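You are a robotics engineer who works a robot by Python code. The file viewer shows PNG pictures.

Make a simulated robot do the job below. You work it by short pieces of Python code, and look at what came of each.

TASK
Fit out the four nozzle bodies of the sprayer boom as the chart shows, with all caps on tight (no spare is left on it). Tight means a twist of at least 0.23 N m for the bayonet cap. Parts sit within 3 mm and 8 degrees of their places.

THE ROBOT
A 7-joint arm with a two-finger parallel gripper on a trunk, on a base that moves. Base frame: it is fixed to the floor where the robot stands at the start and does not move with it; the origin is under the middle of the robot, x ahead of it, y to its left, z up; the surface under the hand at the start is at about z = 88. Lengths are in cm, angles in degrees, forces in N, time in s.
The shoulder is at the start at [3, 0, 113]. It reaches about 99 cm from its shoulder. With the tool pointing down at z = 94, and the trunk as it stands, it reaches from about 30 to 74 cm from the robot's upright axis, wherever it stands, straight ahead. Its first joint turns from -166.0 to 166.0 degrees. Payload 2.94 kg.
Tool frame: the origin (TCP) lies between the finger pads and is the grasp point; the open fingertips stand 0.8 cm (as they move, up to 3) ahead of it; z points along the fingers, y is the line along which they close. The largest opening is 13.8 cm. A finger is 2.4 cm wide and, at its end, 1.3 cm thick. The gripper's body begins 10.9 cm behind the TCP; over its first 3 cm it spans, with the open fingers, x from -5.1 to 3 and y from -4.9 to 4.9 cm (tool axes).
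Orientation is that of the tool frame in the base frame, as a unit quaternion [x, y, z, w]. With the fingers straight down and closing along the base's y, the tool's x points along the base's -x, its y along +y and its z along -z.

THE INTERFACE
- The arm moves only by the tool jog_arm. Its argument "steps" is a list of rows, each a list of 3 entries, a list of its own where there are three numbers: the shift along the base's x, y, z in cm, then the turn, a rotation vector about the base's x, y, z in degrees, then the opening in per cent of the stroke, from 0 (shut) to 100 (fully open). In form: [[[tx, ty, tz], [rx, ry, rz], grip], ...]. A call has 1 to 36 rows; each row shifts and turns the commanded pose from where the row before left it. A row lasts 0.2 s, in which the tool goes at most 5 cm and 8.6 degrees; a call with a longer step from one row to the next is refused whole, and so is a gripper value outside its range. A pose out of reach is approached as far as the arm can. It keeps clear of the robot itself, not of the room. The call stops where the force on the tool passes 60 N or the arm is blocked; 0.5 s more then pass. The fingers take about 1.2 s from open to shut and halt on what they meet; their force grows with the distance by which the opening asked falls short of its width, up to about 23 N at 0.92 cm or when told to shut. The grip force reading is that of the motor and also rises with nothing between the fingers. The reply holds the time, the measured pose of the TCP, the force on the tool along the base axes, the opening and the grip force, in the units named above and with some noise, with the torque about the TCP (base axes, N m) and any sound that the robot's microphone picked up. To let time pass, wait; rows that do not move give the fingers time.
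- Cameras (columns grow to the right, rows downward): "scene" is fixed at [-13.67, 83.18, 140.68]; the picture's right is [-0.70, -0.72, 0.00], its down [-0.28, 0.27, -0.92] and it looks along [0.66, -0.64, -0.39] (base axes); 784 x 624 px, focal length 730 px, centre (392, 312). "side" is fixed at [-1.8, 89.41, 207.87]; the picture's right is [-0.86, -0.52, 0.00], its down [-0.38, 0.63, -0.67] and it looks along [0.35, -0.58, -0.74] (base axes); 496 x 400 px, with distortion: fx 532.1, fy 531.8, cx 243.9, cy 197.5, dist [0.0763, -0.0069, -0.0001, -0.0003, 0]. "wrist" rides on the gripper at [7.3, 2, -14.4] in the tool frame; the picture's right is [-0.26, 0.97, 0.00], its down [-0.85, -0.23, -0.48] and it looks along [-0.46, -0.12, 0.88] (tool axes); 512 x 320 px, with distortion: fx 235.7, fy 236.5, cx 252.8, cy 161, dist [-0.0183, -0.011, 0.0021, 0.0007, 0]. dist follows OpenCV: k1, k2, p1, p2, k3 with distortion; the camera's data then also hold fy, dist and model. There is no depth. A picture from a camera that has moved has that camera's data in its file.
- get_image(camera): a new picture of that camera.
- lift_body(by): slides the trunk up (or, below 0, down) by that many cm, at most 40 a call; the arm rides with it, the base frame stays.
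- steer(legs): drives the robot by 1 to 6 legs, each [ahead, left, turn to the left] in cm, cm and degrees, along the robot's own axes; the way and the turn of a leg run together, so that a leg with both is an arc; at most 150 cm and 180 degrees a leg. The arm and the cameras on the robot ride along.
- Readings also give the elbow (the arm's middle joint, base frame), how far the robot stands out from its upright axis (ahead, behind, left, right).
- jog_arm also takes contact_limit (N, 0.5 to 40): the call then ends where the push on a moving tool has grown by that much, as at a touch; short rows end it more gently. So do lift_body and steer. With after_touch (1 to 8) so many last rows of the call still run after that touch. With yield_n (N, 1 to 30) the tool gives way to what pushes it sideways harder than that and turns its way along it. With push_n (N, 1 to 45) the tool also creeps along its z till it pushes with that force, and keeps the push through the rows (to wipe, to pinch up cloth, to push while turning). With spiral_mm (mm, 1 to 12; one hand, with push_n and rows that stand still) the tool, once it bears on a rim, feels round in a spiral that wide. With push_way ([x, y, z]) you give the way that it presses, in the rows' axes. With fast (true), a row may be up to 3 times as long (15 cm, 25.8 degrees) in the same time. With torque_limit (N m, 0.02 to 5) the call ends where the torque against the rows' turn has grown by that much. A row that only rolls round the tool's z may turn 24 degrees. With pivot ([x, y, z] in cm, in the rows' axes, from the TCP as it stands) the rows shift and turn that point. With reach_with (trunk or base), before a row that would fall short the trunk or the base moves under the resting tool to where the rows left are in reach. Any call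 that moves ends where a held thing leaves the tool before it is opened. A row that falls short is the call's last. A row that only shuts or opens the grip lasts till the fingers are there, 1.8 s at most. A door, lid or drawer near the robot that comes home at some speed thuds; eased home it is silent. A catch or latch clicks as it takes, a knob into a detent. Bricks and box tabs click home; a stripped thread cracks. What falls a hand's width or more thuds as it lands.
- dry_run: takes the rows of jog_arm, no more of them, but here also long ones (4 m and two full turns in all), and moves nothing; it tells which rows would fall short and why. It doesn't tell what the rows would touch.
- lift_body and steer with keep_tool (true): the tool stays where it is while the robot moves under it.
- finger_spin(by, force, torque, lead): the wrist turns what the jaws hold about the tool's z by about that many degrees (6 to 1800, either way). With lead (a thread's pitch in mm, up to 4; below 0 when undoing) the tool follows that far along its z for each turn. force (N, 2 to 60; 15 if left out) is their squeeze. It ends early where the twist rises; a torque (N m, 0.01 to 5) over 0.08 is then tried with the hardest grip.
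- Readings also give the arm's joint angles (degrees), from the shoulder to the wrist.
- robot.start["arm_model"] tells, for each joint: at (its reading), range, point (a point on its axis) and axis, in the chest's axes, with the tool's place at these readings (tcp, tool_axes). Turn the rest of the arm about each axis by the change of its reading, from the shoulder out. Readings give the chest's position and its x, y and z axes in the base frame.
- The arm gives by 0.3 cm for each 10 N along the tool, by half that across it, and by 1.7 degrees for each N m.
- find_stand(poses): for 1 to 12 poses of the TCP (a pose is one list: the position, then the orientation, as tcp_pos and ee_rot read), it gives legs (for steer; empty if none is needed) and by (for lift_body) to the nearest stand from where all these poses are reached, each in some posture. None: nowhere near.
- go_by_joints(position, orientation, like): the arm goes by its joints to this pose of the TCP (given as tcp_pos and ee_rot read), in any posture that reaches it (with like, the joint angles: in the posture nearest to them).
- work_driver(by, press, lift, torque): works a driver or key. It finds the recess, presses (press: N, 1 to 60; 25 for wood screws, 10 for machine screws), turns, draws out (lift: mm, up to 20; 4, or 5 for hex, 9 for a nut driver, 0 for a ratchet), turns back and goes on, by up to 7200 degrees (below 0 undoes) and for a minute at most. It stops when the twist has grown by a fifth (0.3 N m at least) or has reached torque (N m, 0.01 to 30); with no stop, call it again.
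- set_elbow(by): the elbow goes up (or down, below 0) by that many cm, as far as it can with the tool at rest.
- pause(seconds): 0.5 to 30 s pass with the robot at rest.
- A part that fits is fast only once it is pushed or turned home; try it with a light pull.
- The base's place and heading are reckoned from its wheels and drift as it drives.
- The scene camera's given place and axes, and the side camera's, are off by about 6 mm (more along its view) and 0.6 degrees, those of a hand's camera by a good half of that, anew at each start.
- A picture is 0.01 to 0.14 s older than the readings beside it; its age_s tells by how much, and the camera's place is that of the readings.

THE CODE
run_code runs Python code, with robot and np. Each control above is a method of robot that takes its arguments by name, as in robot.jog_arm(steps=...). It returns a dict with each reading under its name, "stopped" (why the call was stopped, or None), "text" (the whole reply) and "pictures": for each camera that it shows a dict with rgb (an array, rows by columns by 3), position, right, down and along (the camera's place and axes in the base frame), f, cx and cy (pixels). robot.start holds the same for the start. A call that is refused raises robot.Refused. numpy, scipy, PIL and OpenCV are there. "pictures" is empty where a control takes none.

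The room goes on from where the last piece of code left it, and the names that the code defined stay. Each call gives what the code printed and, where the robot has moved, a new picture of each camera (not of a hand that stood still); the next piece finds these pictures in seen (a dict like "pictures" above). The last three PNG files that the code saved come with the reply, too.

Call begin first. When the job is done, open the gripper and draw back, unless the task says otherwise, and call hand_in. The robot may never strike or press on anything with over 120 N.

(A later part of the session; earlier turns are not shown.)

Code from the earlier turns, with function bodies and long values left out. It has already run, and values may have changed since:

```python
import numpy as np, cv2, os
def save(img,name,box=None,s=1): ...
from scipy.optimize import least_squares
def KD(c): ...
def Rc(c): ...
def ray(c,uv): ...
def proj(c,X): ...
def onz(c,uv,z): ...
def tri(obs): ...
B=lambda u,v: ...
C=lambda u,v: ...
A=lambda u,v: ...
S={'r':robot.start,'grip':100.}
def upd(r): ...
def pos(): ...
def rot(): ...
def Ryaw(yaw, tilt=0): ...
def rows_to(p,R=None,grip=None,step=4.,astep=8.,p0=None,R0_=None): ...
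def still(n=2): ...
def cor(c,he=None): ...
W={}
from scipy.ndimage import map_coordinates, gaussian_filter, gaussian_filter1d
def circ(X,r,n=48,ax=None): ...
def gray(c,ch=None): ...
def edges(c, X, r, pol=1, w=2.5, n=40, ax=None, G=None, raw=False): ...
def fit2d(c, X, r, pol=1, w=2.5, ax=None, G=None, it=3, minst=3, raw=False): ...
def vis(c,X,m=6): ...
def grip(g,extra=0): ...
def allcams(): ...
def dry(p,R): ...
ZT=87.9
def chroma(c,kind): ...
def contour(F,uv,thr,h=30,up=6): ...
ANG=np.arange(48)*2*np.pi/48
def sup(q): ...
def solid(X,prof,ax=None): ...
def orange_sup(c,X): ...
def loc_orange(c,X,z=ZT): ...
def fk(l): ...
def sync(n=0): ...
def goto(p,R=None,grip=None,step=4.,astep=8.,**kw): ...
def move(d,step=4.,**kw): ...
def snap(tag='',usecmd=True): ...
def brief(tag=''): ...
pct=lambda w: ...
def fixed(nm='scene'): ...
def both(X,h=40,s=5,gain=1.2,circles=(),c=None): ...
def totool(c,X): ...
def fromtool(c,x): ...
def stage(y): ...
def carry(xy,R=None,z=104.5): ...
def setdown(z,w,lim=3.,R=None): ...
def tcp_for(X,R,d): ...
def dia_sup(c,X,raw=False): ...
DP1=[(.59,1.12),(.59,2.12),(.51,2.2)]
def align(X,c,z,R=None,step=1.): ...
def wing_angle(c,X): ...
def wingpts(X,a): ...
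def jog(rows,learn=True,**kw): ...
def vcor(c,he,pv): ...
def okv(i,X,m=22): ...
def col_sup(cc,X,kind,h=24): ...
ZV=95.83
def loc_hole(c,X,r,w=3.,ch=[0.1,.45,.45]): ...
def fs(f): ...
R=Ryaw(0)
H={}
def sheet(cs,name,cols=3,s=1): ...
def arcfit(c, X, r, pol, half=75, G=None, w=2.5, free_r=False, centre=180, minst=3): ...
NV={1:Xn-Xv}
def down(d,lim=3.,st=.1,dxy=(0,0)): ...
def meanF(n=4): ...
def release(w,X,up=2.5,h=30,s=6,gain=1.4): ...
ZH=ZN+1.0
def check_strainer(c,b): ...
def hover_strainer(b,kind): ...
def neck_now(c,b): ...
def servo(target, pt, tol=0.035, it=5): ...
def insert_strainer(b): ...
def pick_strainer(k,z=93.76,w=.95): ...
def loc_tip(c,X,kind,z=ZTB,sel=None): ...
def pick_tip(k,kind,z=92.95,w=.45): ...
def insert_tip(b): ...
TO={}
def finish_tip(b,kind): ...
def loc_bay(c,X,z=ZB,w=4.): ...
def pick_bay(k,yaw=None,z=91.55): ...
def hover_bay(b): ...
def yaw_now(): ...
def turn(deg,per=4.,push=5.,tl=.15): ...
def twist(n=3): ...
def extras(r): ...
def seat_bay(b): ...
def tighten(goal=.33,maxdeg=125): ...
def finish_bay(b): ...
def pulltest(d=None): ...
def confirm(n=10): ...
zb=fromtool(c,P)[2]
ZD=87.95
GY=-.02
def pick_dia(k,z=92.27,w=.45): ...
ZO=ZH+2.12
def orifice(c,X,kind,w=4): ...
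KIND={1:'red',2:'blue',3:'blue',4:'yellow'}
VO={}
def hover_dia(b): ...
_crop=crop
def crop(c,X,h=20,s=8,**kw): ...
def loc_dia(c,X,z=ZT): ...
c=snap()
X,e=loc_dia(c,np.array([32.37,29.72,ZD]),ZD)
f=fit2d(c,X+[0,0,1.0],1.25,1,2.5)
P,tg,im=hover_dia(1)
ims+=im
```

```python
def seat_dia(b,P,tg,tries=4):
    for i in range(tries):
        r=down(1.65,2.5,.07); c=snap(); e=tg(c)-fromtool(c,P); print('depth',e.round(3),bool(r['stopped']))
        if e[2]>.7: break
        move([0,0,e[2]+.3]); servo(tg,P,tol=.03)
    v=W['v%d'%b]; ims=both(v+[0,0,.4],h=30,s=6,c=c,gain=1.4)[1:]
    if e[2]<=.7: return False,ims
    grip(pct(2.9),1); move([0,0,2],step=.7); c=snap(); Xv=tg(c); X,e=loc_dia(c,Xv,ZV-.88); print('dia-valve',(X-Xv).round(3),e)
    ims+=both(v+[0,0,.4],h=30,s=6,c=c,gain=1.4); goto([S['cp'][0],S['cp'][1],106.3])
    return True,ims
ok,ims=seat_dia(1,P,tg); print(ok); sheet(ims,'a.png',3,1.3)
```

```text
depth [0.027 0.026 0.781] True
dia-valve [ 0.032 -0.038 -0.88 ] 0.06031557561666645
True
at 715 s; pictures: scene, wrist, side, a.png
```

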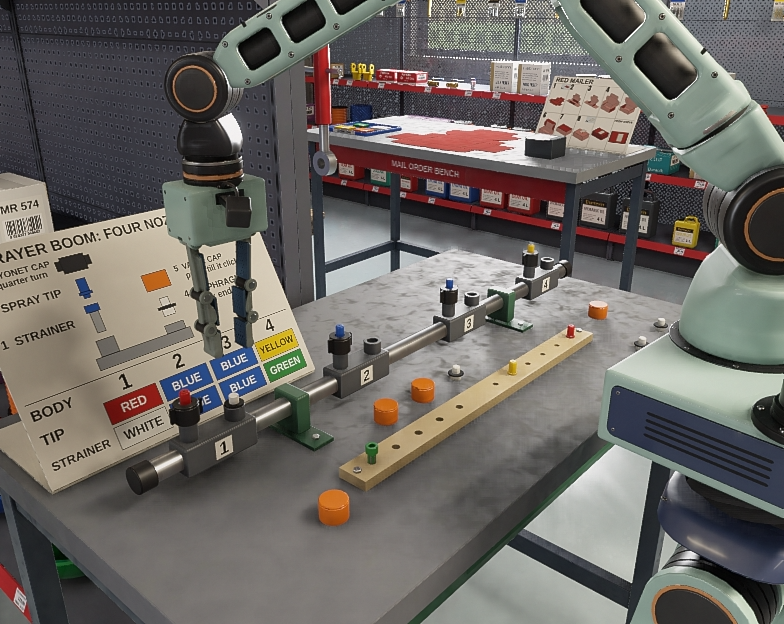

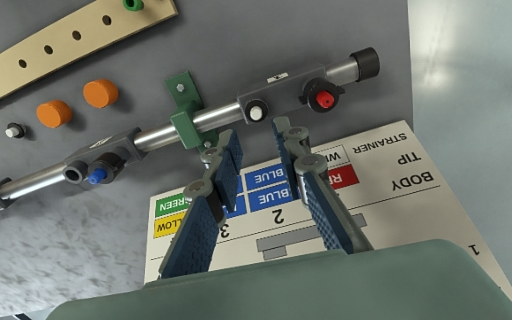

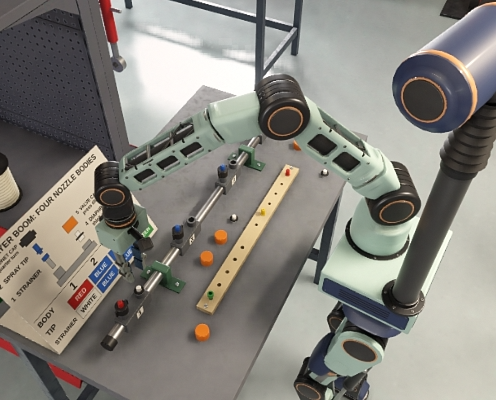

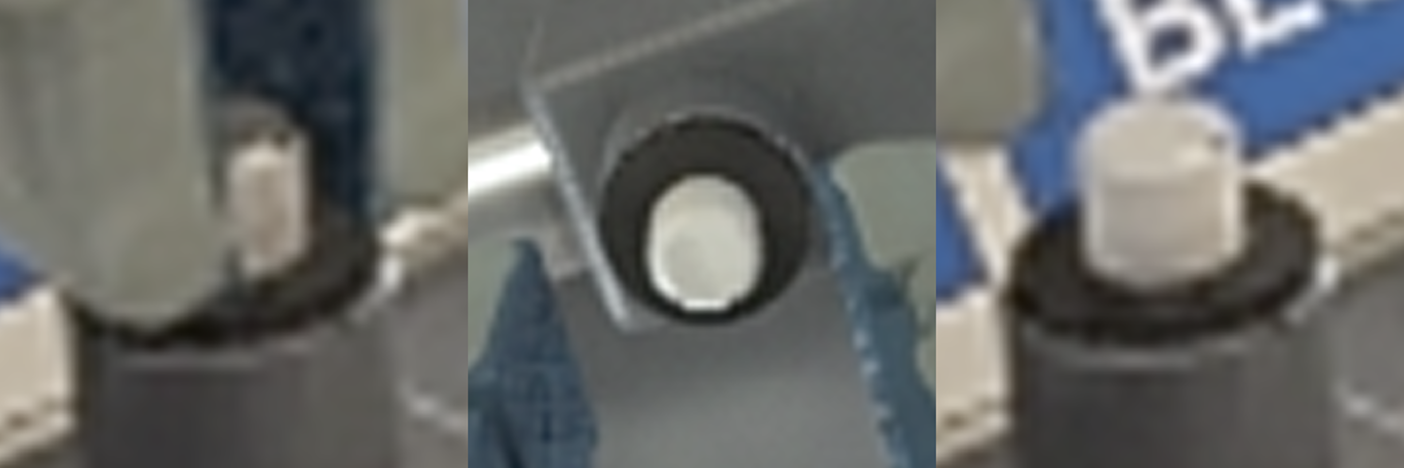

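```python
W['d4']=np.array([51.0,5.75,ZD]); W['d2']=np.array([36.3,-24.5,ZD]); W['d3']=np.array([37.85,-34.3,ZD])
ims=[]
for k,b in [('d4',2),('d2',3),('d3',4)]:
    ims+=pick_dia(k)[1:]
    P,tg,im=hover_dia(b); ims+=im[2:3]
    ok,im=seat_dia(b,P,tg); ims+=im[-2:]; print(b,ok)
    if not ok: break
sheet(ims,'a.png',4)
```

```text
[50.94  5.74 87.95] 0.10826279211487133
 e [0.088 0.024 0.018] e [0.096 0.02  0.024] e [-0.056 -0.053  0.01 ]
pre [ 0.056 -0.073  4.31 ] 0.1360109553113631
closed p [50.95, 5.92, 92.25] cp [50.98, 5.79, 92.27] ypr [-0.1, 0.1, -0.1] F [-0.7, 0.0, 0.4] T [0.03, 0.01, 0.0] op 1.2 gf 15.7 | ['mean force: [0.02, 0.19, -0.29]']
flange near [ 0.03  -0.004  3.43 ] r=1.230 rms=0.19 n=12
stem top [0.087 0.026 2.17 ] r=0.590 rms=0.32 n=25
stem foot [ 0.058 -0.016  3.19 ] r=0.590 rms=0.13 n=22
valve [57.663 17.075 95.83 ] r=0.828 rms=0.17 n=38
orifice [0.049 0.035 3.12 ] [ 1.564e+02  1.046e+02  0.000e+00  1.000e-01  1.200e+00  7.000e-01
 -4.000e-01]
 e [ 0.014 -0.094 -0.3  ] e [-0.075 -0.05  -0.272] e [ 0.036  0.064 -0.38 ] e [ 0.034  0.071 -0.382] e [-0.004 -0.044 -0.367]
depth [ 0.036 -0.045  0.755] True
dia-valve [ 0.037  0.033 -0.88 ] 0.05665492232120073
2 True
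[ 36.21 -24.52  87.95] 0.047657621545781126
 e [-0.048  0.009  0.03 ]
pre [ 0.048 -0.01   4.29 ] 0.09132261236550221
closed p [36.34, -24.57, 92.27] cp [36.25, -24.49, 92.27] ypr [0.0, 0.1, 0.0] F [0.3, 0.3, -0.1] T [0.0, 0.0, 0.0] op 1.15 gf 13.7 | ['mean force: [-0.06, 0.12, 0.04]']
flange near [ 0.028 -0.005  3.41 ] r=1.230 rms=0.09 n=13
stem top [0.079 0.    2.15 ] r=0.590 rms=0.31 n=26
stem foot [ 0.052 -0.017  3.17 ] r=0.590 rms=0.08 n=22
valve [59.557 -7.858 95.83 ] r=0.830 rms=0.13 n=38
orifice [-0.006 -0.019  3.12 ] [ 1.909e+02  1.229e+02  3.000e-01  0.000e+00  1.200e+00  1.000e+00
 -1.000e-01]
 e [-0.     0.055 -0.35 ] e [-0.006  0.052 -0.359] e [-0.015  0.052 -0.365] e [ 0.011 -0.129 -0.338] e [-0.002  0.077 -0.385]
depth [0.037 0.046 0.817] True
dia-valve [ 0.014 -0.044 -0.88 ] 0.07992984467965414
3 True
[ 37.86 -34.31  87.95] 0.08830904306143594
 e [ 0.077  0.032 -0.044] e [-0.007 -0.027  0.021]
pre [ 0.007 -0.047  4.299] 0.0969558466387781
closed p [37.98, -34.19, 92.19] cp [37.87, -34.32, 92.28] ypr [0.0, 0.0, 0.0] F [0.6, -0.2, -0.1] T [0.02, -0.01, 0.0] op 1.22 gf 13.9 | ['mean force: [0.01, 0.2, -0.2]']
flange near [0.    0.007 3.419] r=1.230 rms=0.08 n=12
stem top [0.05  0.021 2.159] r=0.590 rms=0.29 n=26
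stem foot [ 0.022 -0.009  3.179] r=0.590 rms=0.09 n=22
valve [ 61.579 -32.824  95.83 ] r=0.829 rms=0.15 n=39
orifice [0.046 0.053 3.12 ] [2.240e+02 2.115e+02 1.000e-01 5.000e-01 1.100e+00 1.800e+00 1.900e+00]
 e [ 0.027 -0.022 -0.422]
depth [-0.005  0.009 -0.003] True
 e [-0.023 -0.001 -0.301]
depth [-0.028 -0.018  0.793] True
dia-valve [ 0.072 -0.006 -0.88 ] 0.05121465562172034
4 True
at 781 s; pictures: scene, wrist, side, a.png
```

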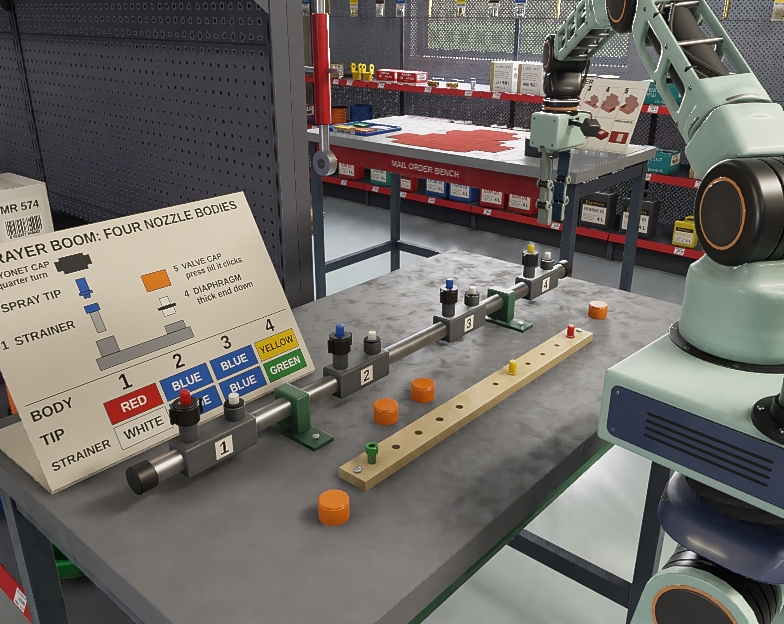

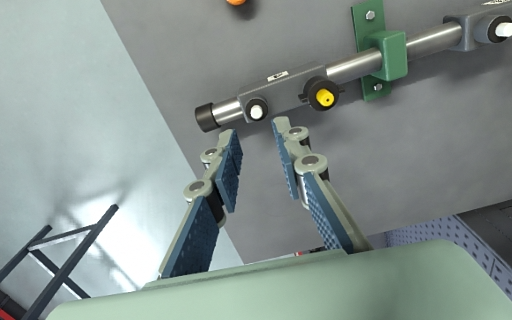

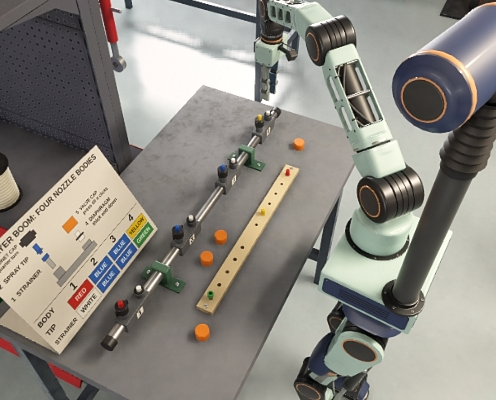

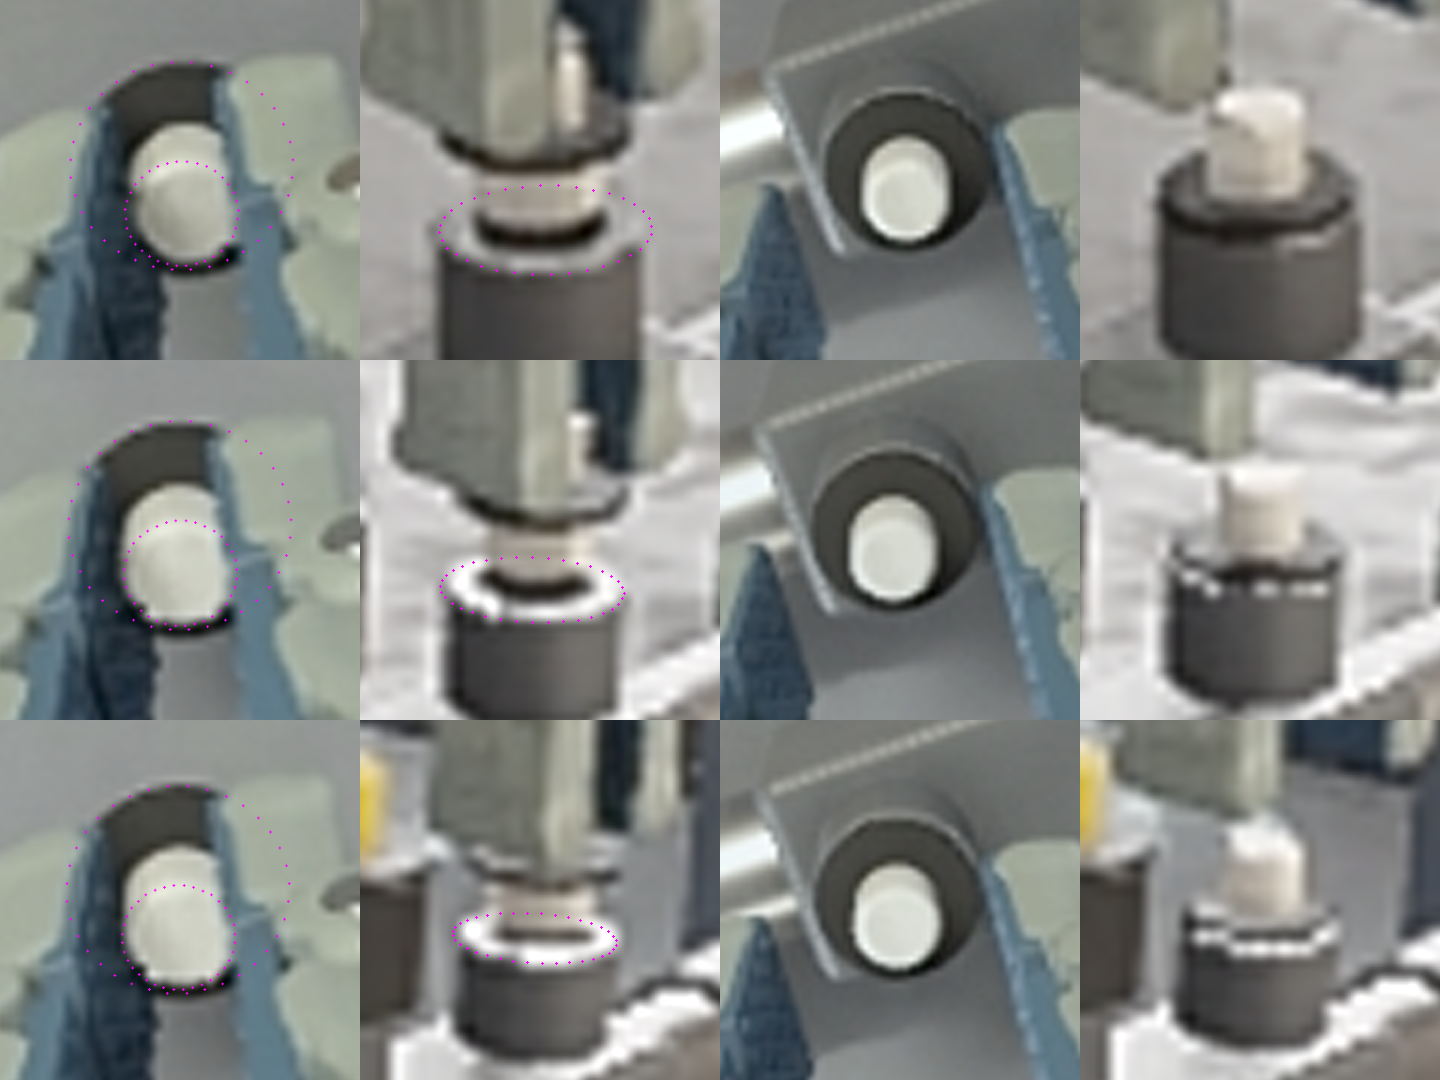

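```python
ZC=88.0; OP=[(1.6,0),(1.69,.1),(1.69,2.25),(1.57,2.37)]
def loc_orange(c,X,z=ZC,sel=None):
    h=orange_sup(c,np.array([X[0],X[1],z+1.5])); sel=np.ones(48,bool) if sel is None else sel
    s=least_squares(lambda x:(sup(proj(cor(c),solid([x[0],x[1],z],OP)))-h)[sel],X[:2],loss='soft_l1',f_scale=.3)
    return np.array([s.x[0],s.x[1],z]),np.std(s.fun)
SELH=np.abs(np.sin(ANG+np.radians(10)))>.55
RV=Ryaw(-86)
def pick_orange(k,z=91.6):
    X=W[k].copy()
    goto([S['cp'][0],S['cp'][1],max(S['cp'][2],106)]); goto([X[0],X[1],106],R,pct(5.2)); goto([X[0],X[1],95.],R,step=3); c=snap()
    X,e=loc_orange(c,X); print(X.round(2),e); assert e<.4
    P=np.array([0,GY,z-ZC]); e=X-fromtool(c,P); goto([c['cp'][0]+e[0],c['cp'][1]+e[1],z],R,step=1)
    c,e=servo(lambda c:loc_orange(c,X)[0],P,tol=.08,it=3)
    X,e=loc_orange(c,X); H['pre']=totool(c,X); print('pre',H['pre'].round(3),e)
    grip(0,2); brief('closed'); assert 3.2<S['r']['opening']<3.5
    move([0,0,3],step=1); c=snap(); Xb=fromtool(c,H['pre']); X,e=loc_orange(c,Xb,Xb[2],SELH); H['held']=totool(c,X); print('held',H['held'].round(3),e)
    return [crop(c,X+[0,0,1.2],h=36,s=5,gain=1.2,circles=[(X+[0,0,.1],1.69),(X+[0,0,2.25],1.69)])]
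def hover_orange(b):
    v=W['v%d'%b]; P=H['held'].copy()
    carry(v[:2],RV,z=106.6); goto([v[0],v[1]-.3,ZV+P[2]+6.2],RV,step=1); c=snap()
    tg=lambda c:orifice(c,W['t%d'%b],KIND[b],5)[0]+VO[b]
    Xv=tg(c); f=fit2d(c,Xv+[0,0,.2],1.25,1,2.); print('valve by orifice',Xv.round(3),'flange-valve',(f['X']-Xv).round(3),fs(f))
    ims=[crop(c,Xv+[0,3,2],h=60,s=3,gain=1.4,circles=[(Xv,1.3),(Xv-VO[b],.2)])]
    assert np.linalg.norm((f['X']-Xv)[:2])<.15
    e=tg(c)-fromtool(c,P); move([e[0],e[1],e[2]+1.9],step=1.2)
    r=down(1.2,3,.2); assert not r['stopped']
    c,e=servo(tg,P,tol=.04)
    ims+=both(Xv+[0,0,1],h=36,s=5,c=c,gain=1.3)
    return P,tg,ims
W['o1']=np.array([38.6,40.65,ZC]); W['o2']=np.array([49.,-32.1,ZC]); W['o3']=np.array([50.44,13.77,ZC]); W['o4']=np.array([49.79,21.91,ZC])
ims=pick_orange('o1'); P,tg,im=hover_orange(1); ims+=im
sheet(ims,'a.png',4)
```

```text
[38.61 40.61 88.  ] 0.20522614595161837
 e [0.018 0.    0.089]
pre [-0.018 -0.02   3.511] 0.25911932001828386
closed p [38.57, 40.71, 91.45] cp [38.58, 40.68, 91.58] ypr [0.0, -0.1, -0.1] F [0.9, -0.4, 0.6] T [-0.02, 0.01, 0.01] op 3.38 gf 23.0 | ['mean force: [0.11, 0.2, 0.19]']
held [ 1.000e-03 -4.000e-03  3.511e+00] 0.2637662377425462
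valve by orifice [55.703 41.992 95.83 ] flange-valve [0.001 0.058 0.2  ] r=1.233 rms=0.22 n=29
 e [ 0.098 -0.099 -0.698] e [-0.019  0.034 -0.743]
at 799 s; pictures: scene, wrist, side, a.png
```

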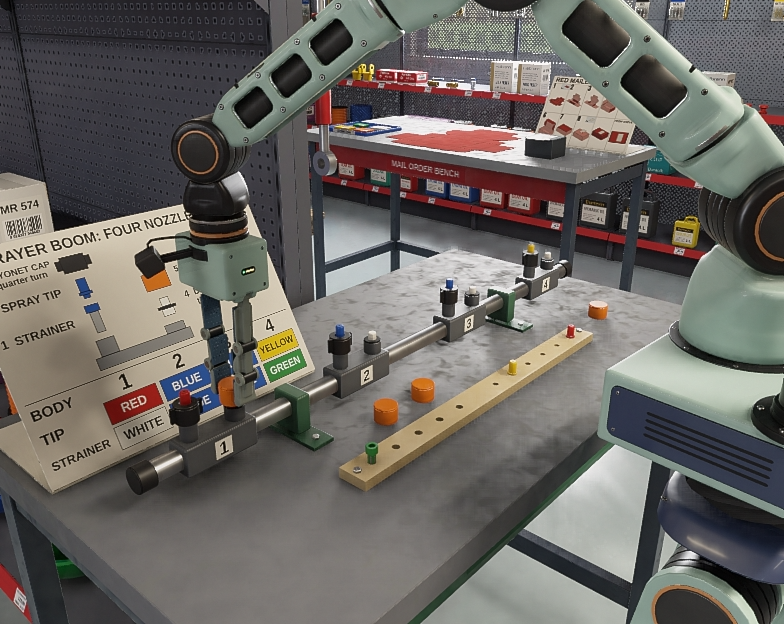

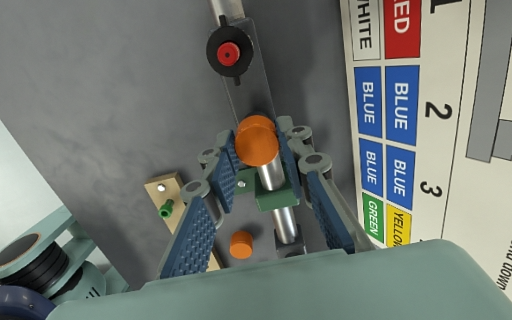

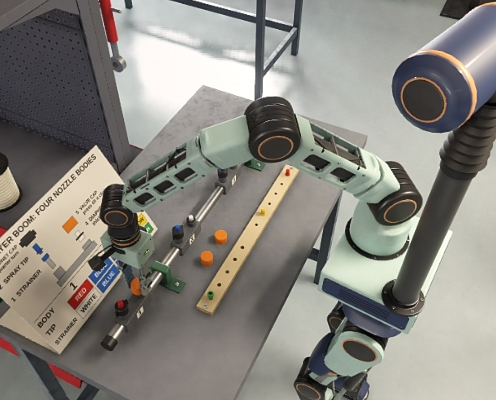

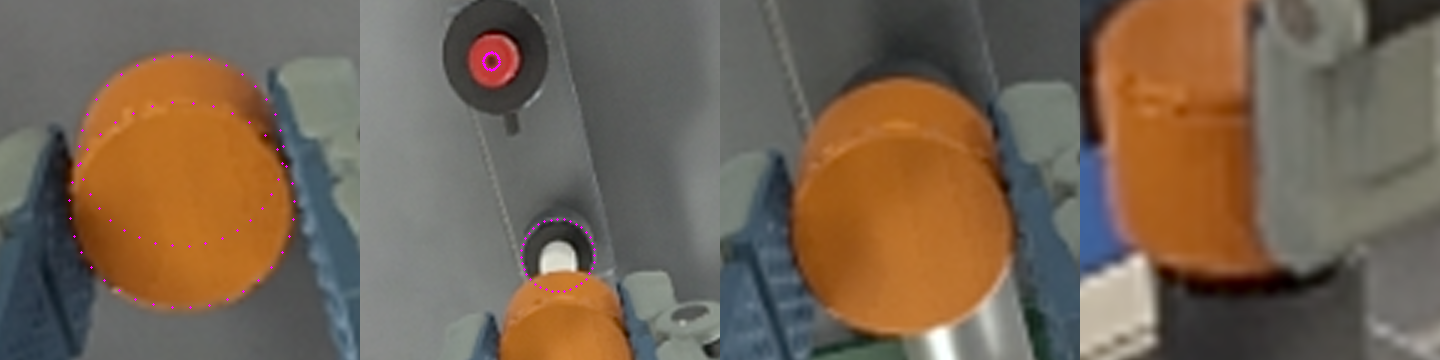

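```python
r=down(1.7,3,.07); brief(); c=snap(); e=tg(c)-fromtool(c,P); print('depth',e.round(3),extras(r))
ims=both(W['v1']+[0,0,.6],h=36,s=8,c=c,gain=1.3); sheet(ims,'a.png',2)
```

```text
p [55.7, 41.94, 98.74] cp [55.72, 41.9, 98.74] ypr [-86.3, 0.1, -0.1] F [-0.2, 0.8, 0.0] T [0.05, 0.02, 0.0] op 3.38 gf 22.9 | ['stopped in row 22: the force on the tool changed by as much as was asked; the commanded pose now lies on the r']
depth [-0.513  1.874  0.601] ["stopped in row 22: the force on the tool changed by as much as was asked; the commanded pose now lies on the row's line, as far along as the tool got"]
at 804 s; pictures: scene, wrist, side, a.png
```

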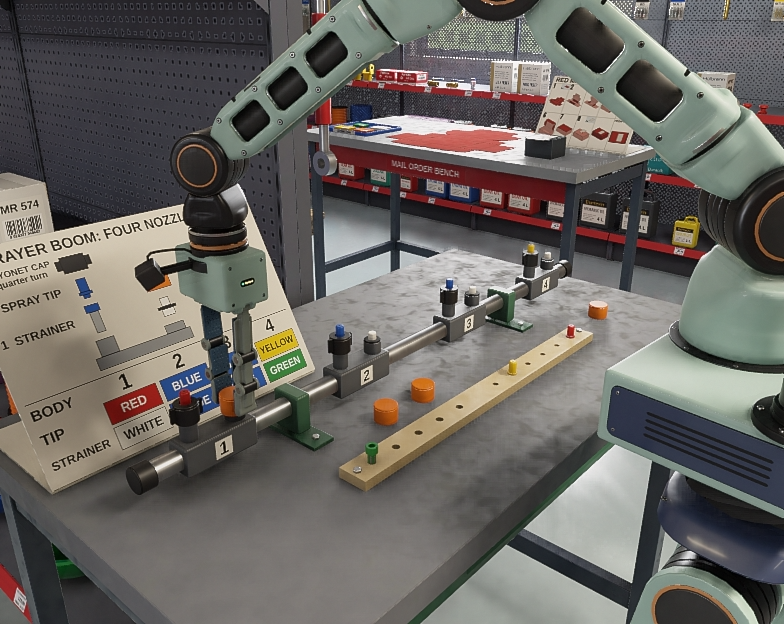

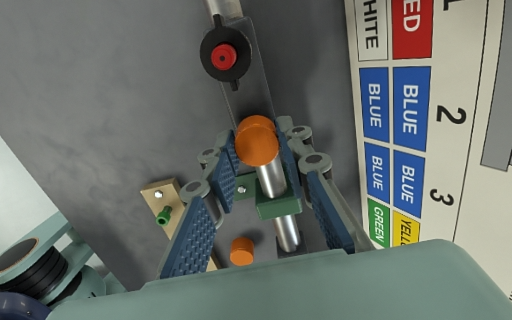

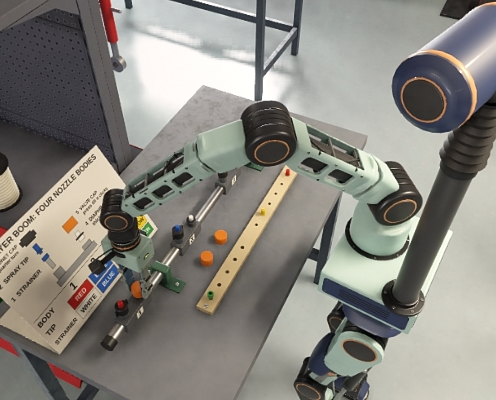

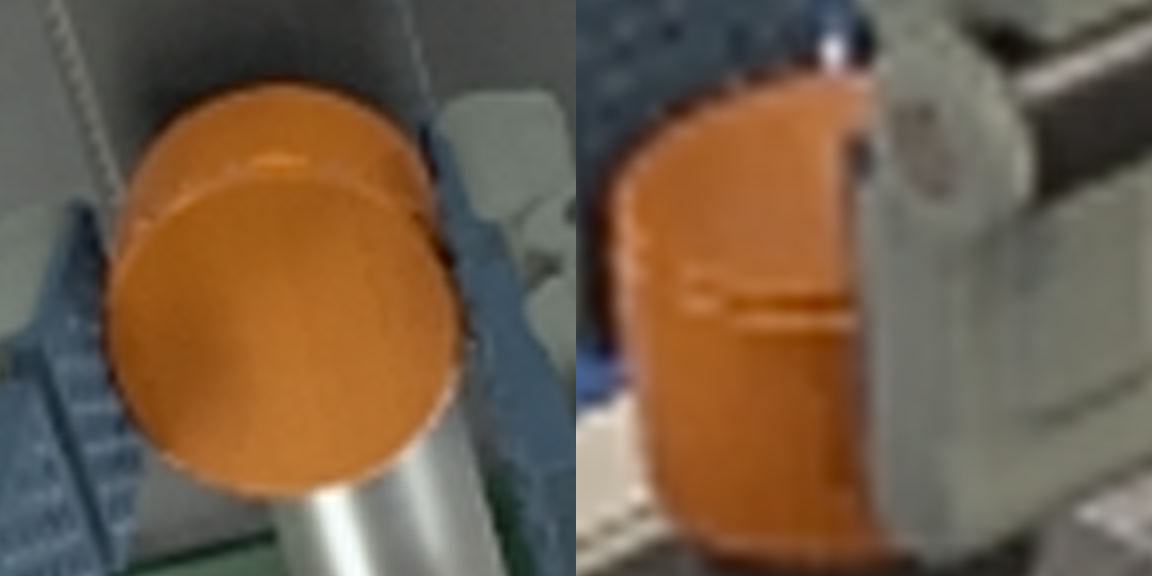

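```python
def press(fmax=32,st=.1):
    z0=pos()[2]; click=False
    for i in range(22):
        r=upd(robot.jog_arm(steps=[[[0,0,-st],[0,0,0],S['grip']]]+[[[0,0,0],[0,0,0],S['grip']]]*2)); S['cp'][2]-=st
        print('%.2f'%(z0-pos()[2]),r['contact_force'],extras(r) or '')
        if any('click' in x for x in extras(r)): click=True; break
        if r['contact_force'][2]>fmax or r['stopped']: break
    return click
ck=press(); print(ck); c=snap(usecmd=False)
ims=both(W['v1']+[0,0,.6],h=36,s=8,c=c,gain=1.3); sheet(ims,'a.png',2)
```

```text
0.00 [0.2, 1.3, 2.1] 
0.01 [0.1, 2.3, 4.7] 
0.01 [0.8, 0.6, 6.1] 
0.01 [0.6, 2.6, 7.8] 
0.01 [-0.2, 0.3, 9.6] ['heard: snap']
0.01 [-0.4, 0.9, 11.7] 
0.01 [-1.0, 1.4, 13.6] 
0.01 [-0.3, 1.3, 15.0] 
0.02 [0.5, 1.3, 17.7] 
0.30 [0.7, 0.3, 14.6] 
0.31 [-0.3, 0.4, 17.3] 
0.59 [0.3, 0.6, 15.4] 
0.61 [-1.2, -0.6, 17.2] 
0.70 [-1.4, -0.9, 15.9] 
0.84 [0.4, 1.4, 14.8] 
0.85 [-1.1, 0.4, 14.3] 
0.87 [-0.6, 0.0, 17.9] 
0.89 [0.0, 0.4, 17.4] 
0.93 [-0.6, -0.8, 20.5] 
0.94 [-1.2, -0.1, 19.5] 
1.34 [-1.8, 0.4, 15.1] 
1.35 [-1.7, 0.0, 18.5] 
False
at 819 s; pictures: scene, wrist, side, a.png
```

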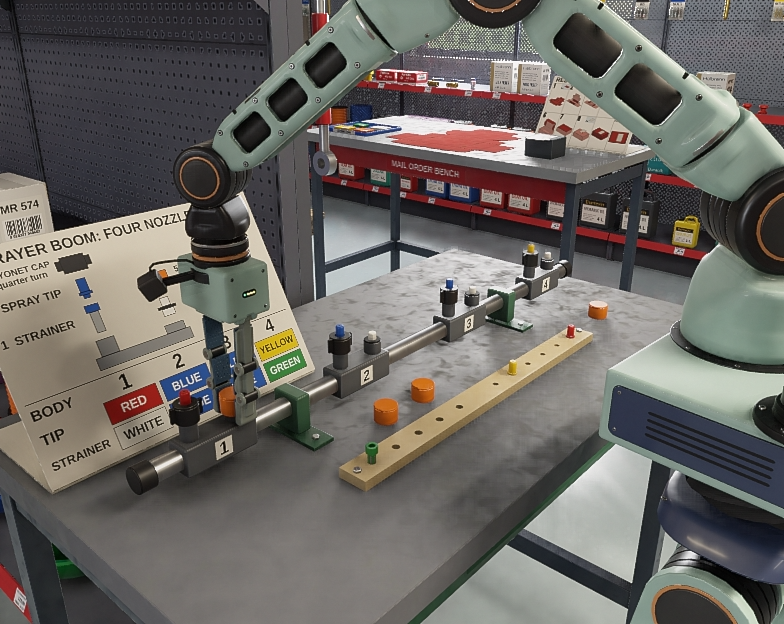

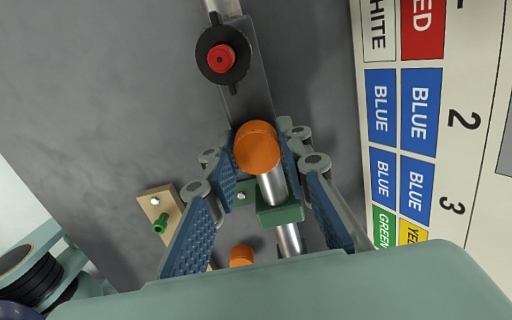

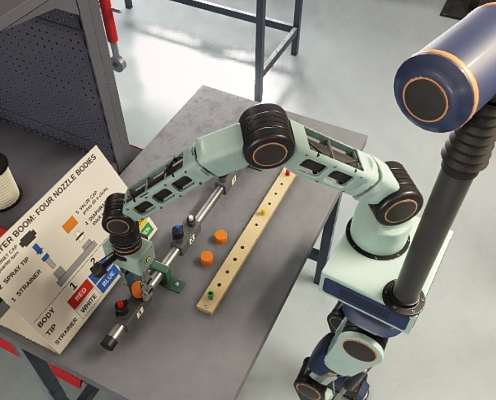

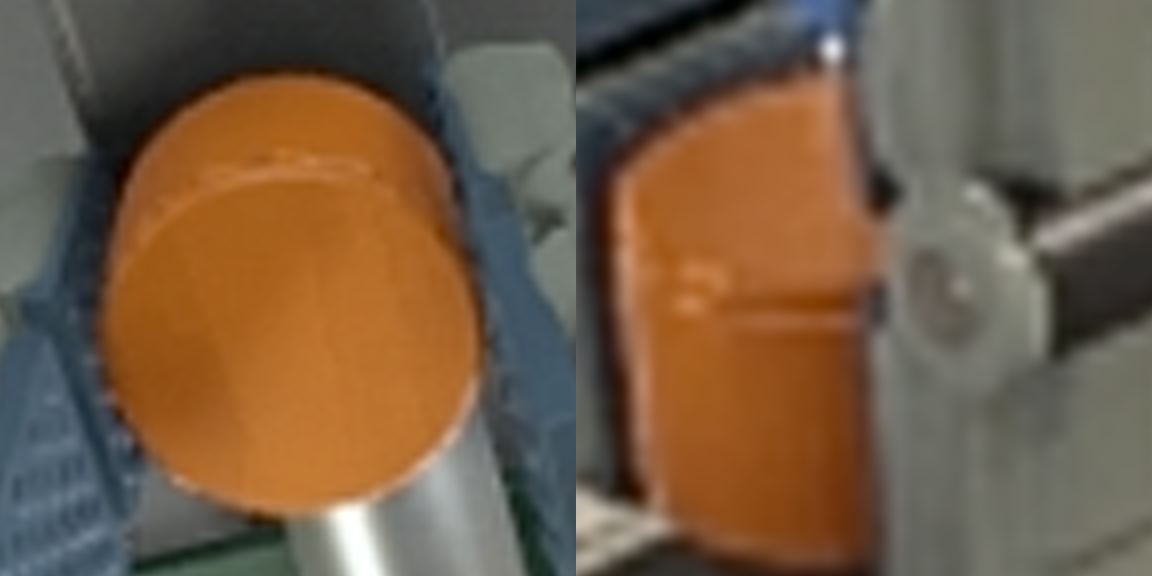

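```python
def ease_pull(fpull=-3.):
    for i in range(16):
        f=S['r']['contact_force'][2]; st=.25 if f>8 else .08
        r=upd(robot.jog_arm(steps=[[[0,0,st],[0,0,0],S['grip']]]+[[[0,0,0],[0,0,0],S['grip']]]*2)); print('%.2f:%.1f'%(pos()[2],r['contact_force'][2]),extras(r) or '',end=' ')
        if r['contact_force'][2]<fpull or extras(r): break
    F=meanF(3); print('mean',F); return F[2]
f=ease_pull(); 
ims=both(W['v1']+[0,0,.6],h=36,s=5,c=snap(usecmd=False),gain=1.3)
r=upd(robot.jog_arm(steps=[[[0,0,-.12],[0,0,0],S['grip']]])); grip(pct(5.),1); sync(); brief()
move([0,0,3],step=1); goto([S['cp'][0],S['cp'][1],104.5],step=2); c=snap()
ims+=both(W['v1']+[0,0,.6],h=36,s=5,c=c,gain=1.3,circles=[(W['v1']+[0,0,-.5],1.69),(W['v1']+[0,0,1.65],1.69)]); sheet(ims,'a.png',4)
```

```text
97.39:13.2  97.39:8.9  97.44:6.6  97.44:4.0  97.44:2.8  97.44:1.0  97.44:-0.8  97.44:-3.7  mean [ 1.75  4.06 -2.93]
!! resync [-0.17 -0.01  0.96]
 p [55.55, 41.89, 97.5] cp [55.55, 41.89, 97.5] ypr [-86.3, 0.1, -0.1] F [0.0, -0.1, -0.1] T [-0.01, 0.0, 0.02] op 4.92 gf 0.2 | ['mean force: [0.34, 0.55, 0.07]']
at 829 s; pictures: scene, wrist, side, a.png
```

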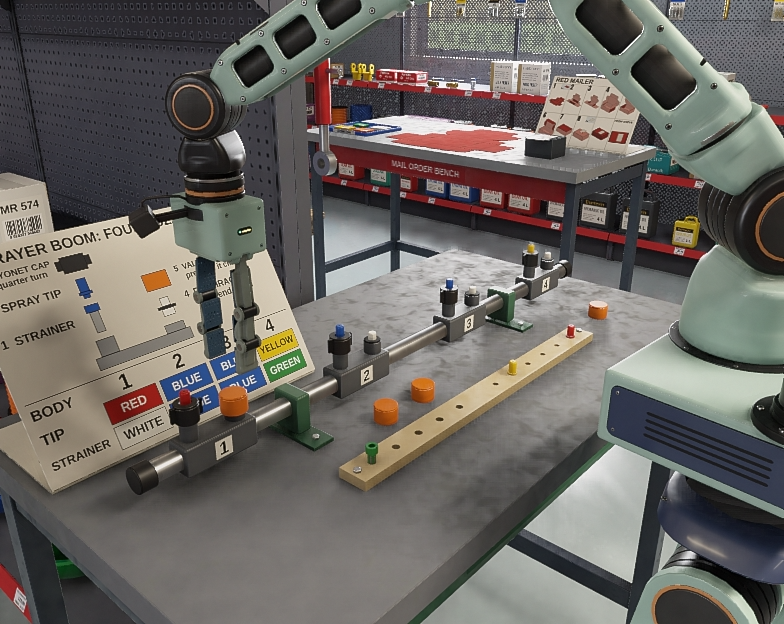

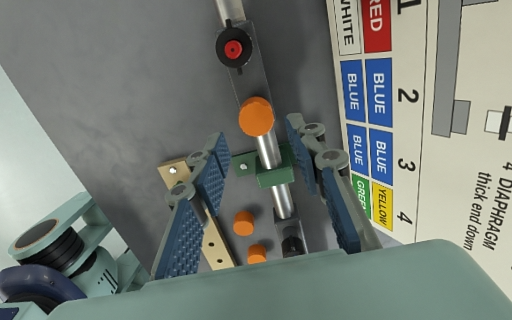

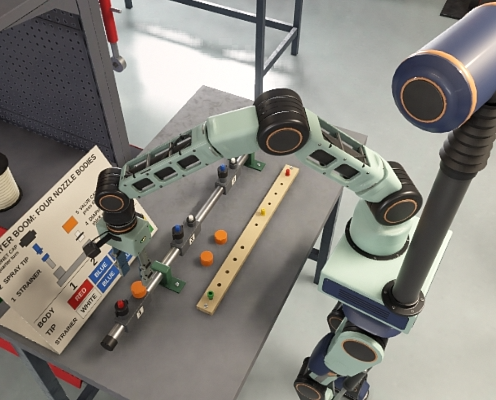

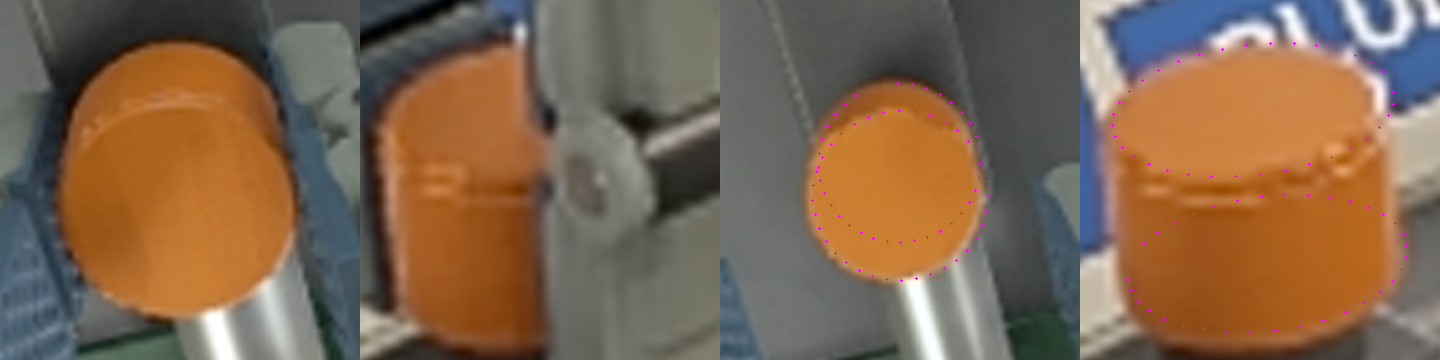

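```python
from scipy.ndimage import minimum_filter
_yy,_xx=np.mgrid[-4:5,-4:5]; RING=(np.hypot(_xx,_yy)>2.7)&(np.hypot(_xx,_yy)<3.7)
def orifice(c,X,kind,w=4):
    cc=cor(c); uv=proj(cc,X); a=c['rgb'].astype(float); G={'red':a[...,0],'blue':a[...,2],'yellow':a[...,0]}[kind]
    Gs=gaussian_filter(G,.7); D=minimum_filter(Gs,footprint=RING)-Gs; u,v=int(round(uv[0])),int(round(uv[1]))
    pa=D[v-w:v+w+1,u-w:u+w+1]; j=np.unravel_index(pa.argmax(),pa.shape); v,u=v-w+j[0],u-w+j[1]
    pa=G[v-4:v+5,u-4:u+5]; m=(_xx**2+_yy**2)<=13
    s=least_squares(lambda p:(p[0]+p[5]*_xx+p[6]*_yy-p[1]*np.exp(-((_xx-p[2])**2+(_yy-p[3])**2)/(2*p[4]**2))-pa)[m],[pa.max(),pa.max()-pa.min(),0,0,1.2,0,0])
    assert s.x[1]>30 and np.hypot(*s.x[2:4])<1.6,s.x
    return onz(cc,(u+s.x[2],v+s.x[3]),X[2]),s.x
def press(fmax=16,st=.1):
    z0=pos()[2]; snapd=False; n=0
    for i in range(10):
        r=upd(robot.jog_arm(steps=[[[0,0,-st],[0,0,0],S['grip']]]+[[[0,0,0],[0,0,0],S['grip']]]*2))
        print('%.2f:%.1f'%(z0-pos()[2],r['contact_force'][2]),extras(r) or '',end=' ')
        if snapd: break
        if any('snap' in x or 'click' in x for x in extras(r)): snapd=True
        if r['contact_force'][2]>fmax or r['stopped']: break
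    print(); return snapd
def fit_orange(k,b):
    ims=pick_orange(k); P,tg,im=hover_orange(b); ims=im[:1]
    for i in range(4):
        r=down(1.7,3,.07); c=snap(); e=tg(c)-fromtool(c,P); print('depth',e.round(3))
        if e[2]>.42: break
        move([0,0,e[2]+.55]); servo(tg,P,tol=.035)
    v=W['v%d'%b]; ims+=both(v+[0,0,.6],h=36,s=5,c=c,gain=1.3)[1:]
    if e[2]<=.42 or not press(): return False,ims
    f=ease_pull()
    if f>-1.5: return False,ims
    r=upd(robot.jog_arm(steps=[[[0,0,-.15],[0,0,0],S['grip']]])); grip(pct(5.),1); sync()
    move([0,0,3],step=1); goto([S['cp'][0],S['cp'][1],104.5],step=2); c=snap()
    ims+=both(v+[0,0,.6],h=36,s=5,c=c,gain=1.3,circles=[(v+[0,0,-.5],1.69),(v+[0,0,1.65],1.69)]); move([0,0,2])
    return True,ims
move([0,0,2])
ok,ims=fit_orange('o4',2); print(ok); sheet(ims,'a.png',4)
```

```text
[49.71 21.85 88.  ] 0.19874599964972162
 e [ 0.075 -0.035 -0.058] e [-0.008  0.018 -0.   ]
pre [ 8.000e-03 -2.000e-03  3.601e+00] 0.32157766409014
closed p [49.79, 21.86, 91.56] cp [49.73, 21.84, 91.62] ypr [0.3, -0.0, 0.1] F [-0.1, -0.4, -0.2] T [0.0, -0.02, -0.01] op 3.4 gf 22.4 | ['mean force: [-0.04, 0.23, 0.08]']
held [ 0.01  -0.005  3.601] 0.2837200156249322
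valve by orifice [57.544 16.947 95.83 ] flange-valve [0.013 0.106 0.2  ] r=1.244 rms=0.21 n=30
 e [ 0.05   0.017 -0.687] e [ 0.04   0.    -0.695] e [-0.031 -0.064 -0.678] e [ 0.046  0.016 -0.663] e [-0.049  0.036 -0.696]
Traceback (most recent call last):
  File "code72", line 36, in <module>
    ok,ims=fit_orange('o4',2); print(ok); sheet(ims,'a.png',4)
           ~~~~~~~~~~^^^^^^^^
  File "code72", line 24, in fit_orange
    r=down(1.7,3,.07); c=snap(); e=tg(c)-fromtool(c,P); print('depth',e.round(3))
                                   ~~^^^
  File "code68", line 22, in <lambda>
    tg=lambda c:orifice(c,W['t%d'%b],KIND[b],5)[0]+VO[b]
                ~~~~~~~^^^^^^^^^^^^^^^^^^^^^^^^
  File "code72", line 10, in orifice
    assert s.x[1]>30 and np.hypot(*s.x[2:4])<1.6,s.x
           ^^^^^^^^^^^^^^^^^^^^^^^^^^^^^^^^^^^^^
AssertionError: [542.53136489 539.73332922  -1.04601014  -1.80396205   5.42481713
 -10.4494112  -21.76913404]
at 853 s; pictures: scene, wrist, side
```

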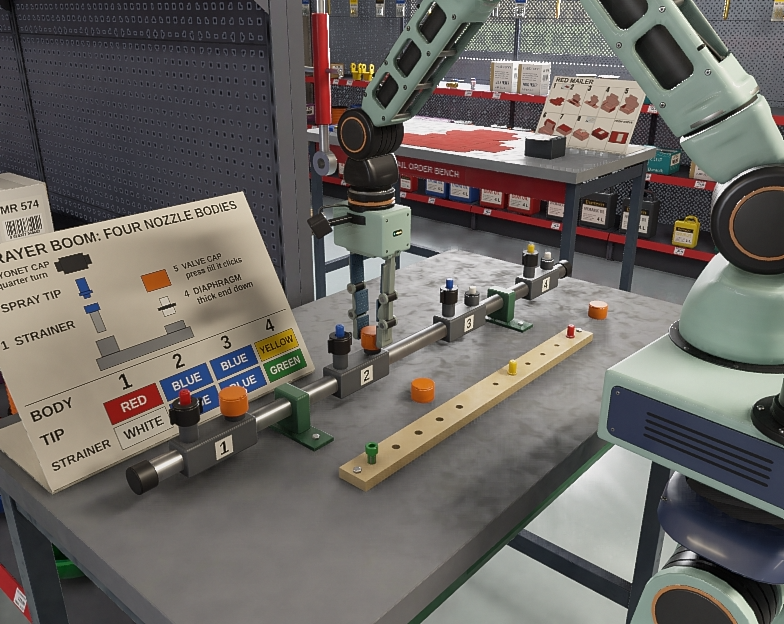

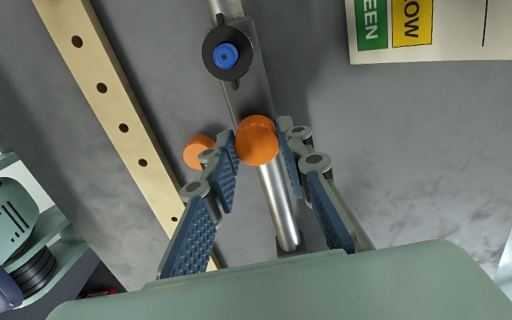

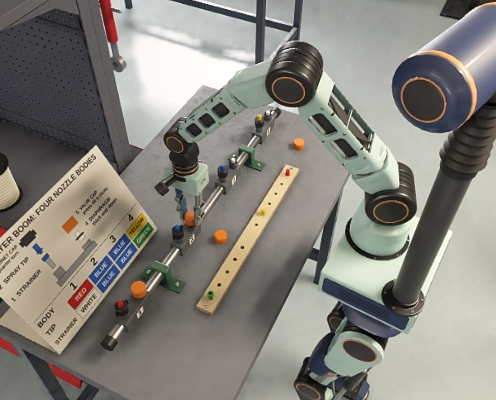

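```python
def orifice(c,X,kind,w=4):
    cc=cor(c); uv=proj(cc,X); a=c['rgb'].astype(float); G={'red':a[...,0],'blue':a[...,2],'yellow':a[...,0]}[kind]
    Gs=gaussian_filter(G,.7); D=minimum_filter(Gs,footprint=RING)-Gs; u,v=int(round(uv[0])),int(round(uv[1]))
    pa=D[v-w:v+w+1,u-w:u+w+1]; j=np.unravel_index(pa.argmax(),pa.shape); v,u=v-w+j[0],u-w+j[1]
    pa=G[v-4:v+5,u-4:u+5]; m=(_xx**2+_yy**2)<=20
    fn=lambda p:(p[0]-p[1]/(1+np.exp((np.hypot(_xx-p[2],_yy-p[3])-p[4])/.45))-pa)[m]
    s=least_squares(fn,[np.percentile(pa,80),max(35,np.percentile(pa,80)-pa.min()),0,0,2.],bounds=([0,20,-2,-2,.8],[300,300,2,2,3.3]))
    return onz(cc,(u+s.x[2],v+s.x[3]),X[2]),s.x
b=2; P=H['held'].copy(); tg=lambda c:orifice(c,W['t2'],'blue',5)[0]+VO[2]
brief(); c=snap(); e=tg(c)-fromtool(c,P); print(e.round(3),orifice(c,W['t2'],'blue',5)[1].round(2))
def finish_orange(b):
    v=W['v%d'%b]
    if not press(): return False,[]
    f=ease_pull()
    if f>-1.5: return False,[]
    r=upd(robot.jog_arm(steps=[[[0,0,-.15],[0,0,0],S['grip']]])); grip(pct(5.),1); sync()
    move([0,0,3],step=1); goto([S['cp'][0],S['cp'][1],104.5],step=2); c=snap()
    ims=both(v+[0,0,.6],h=36,s=5,c=c,gain=1.3,circles=[(v+[0,0,-.5],1.69),(v+[0,0,1.65],1.69)]); move([0,0,2])
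    return True,ims
ims=both(W['v2']+[0,0,.6],h=36,s=5,c=c,gain=1.3)
if e[2]>.42:
    ok,im=finish_orange(2); ims+=im; print(ok)
sheet(ims,'a.png',4)
```

```text
p [57.55, 17.07, 98.69] cp [57.59, 16.95, 98.69] ypr [-85.9, 0.2, -0.2] F [-0.1, 1.6, 0.1] T [0.02, 0.03, -0.03] op 3.4 gf 23.0 | ['stopped in row 22: the force on the tool changed by as much as was asked; the commanded pose now lies on the r']
[-0.03  -0.043  0.713] [154.69 104.68  -0.4   -0.38   2.68]
0.00:2.3  0.01:4.7  0.01:6.3  0.01:9.4  0.01:11.2 ['heard: snap'] 0.01:13.6  
98.69:9.2  98.89:2.4  98.89:0.9  98.89:-0.2  98.89:-2.2  98.89:-2.1  98.89:-3.6  mean [ 0.29  3.29 -4.35]
True
at 866 s; pictures: scene, wrist, side, a.png
```

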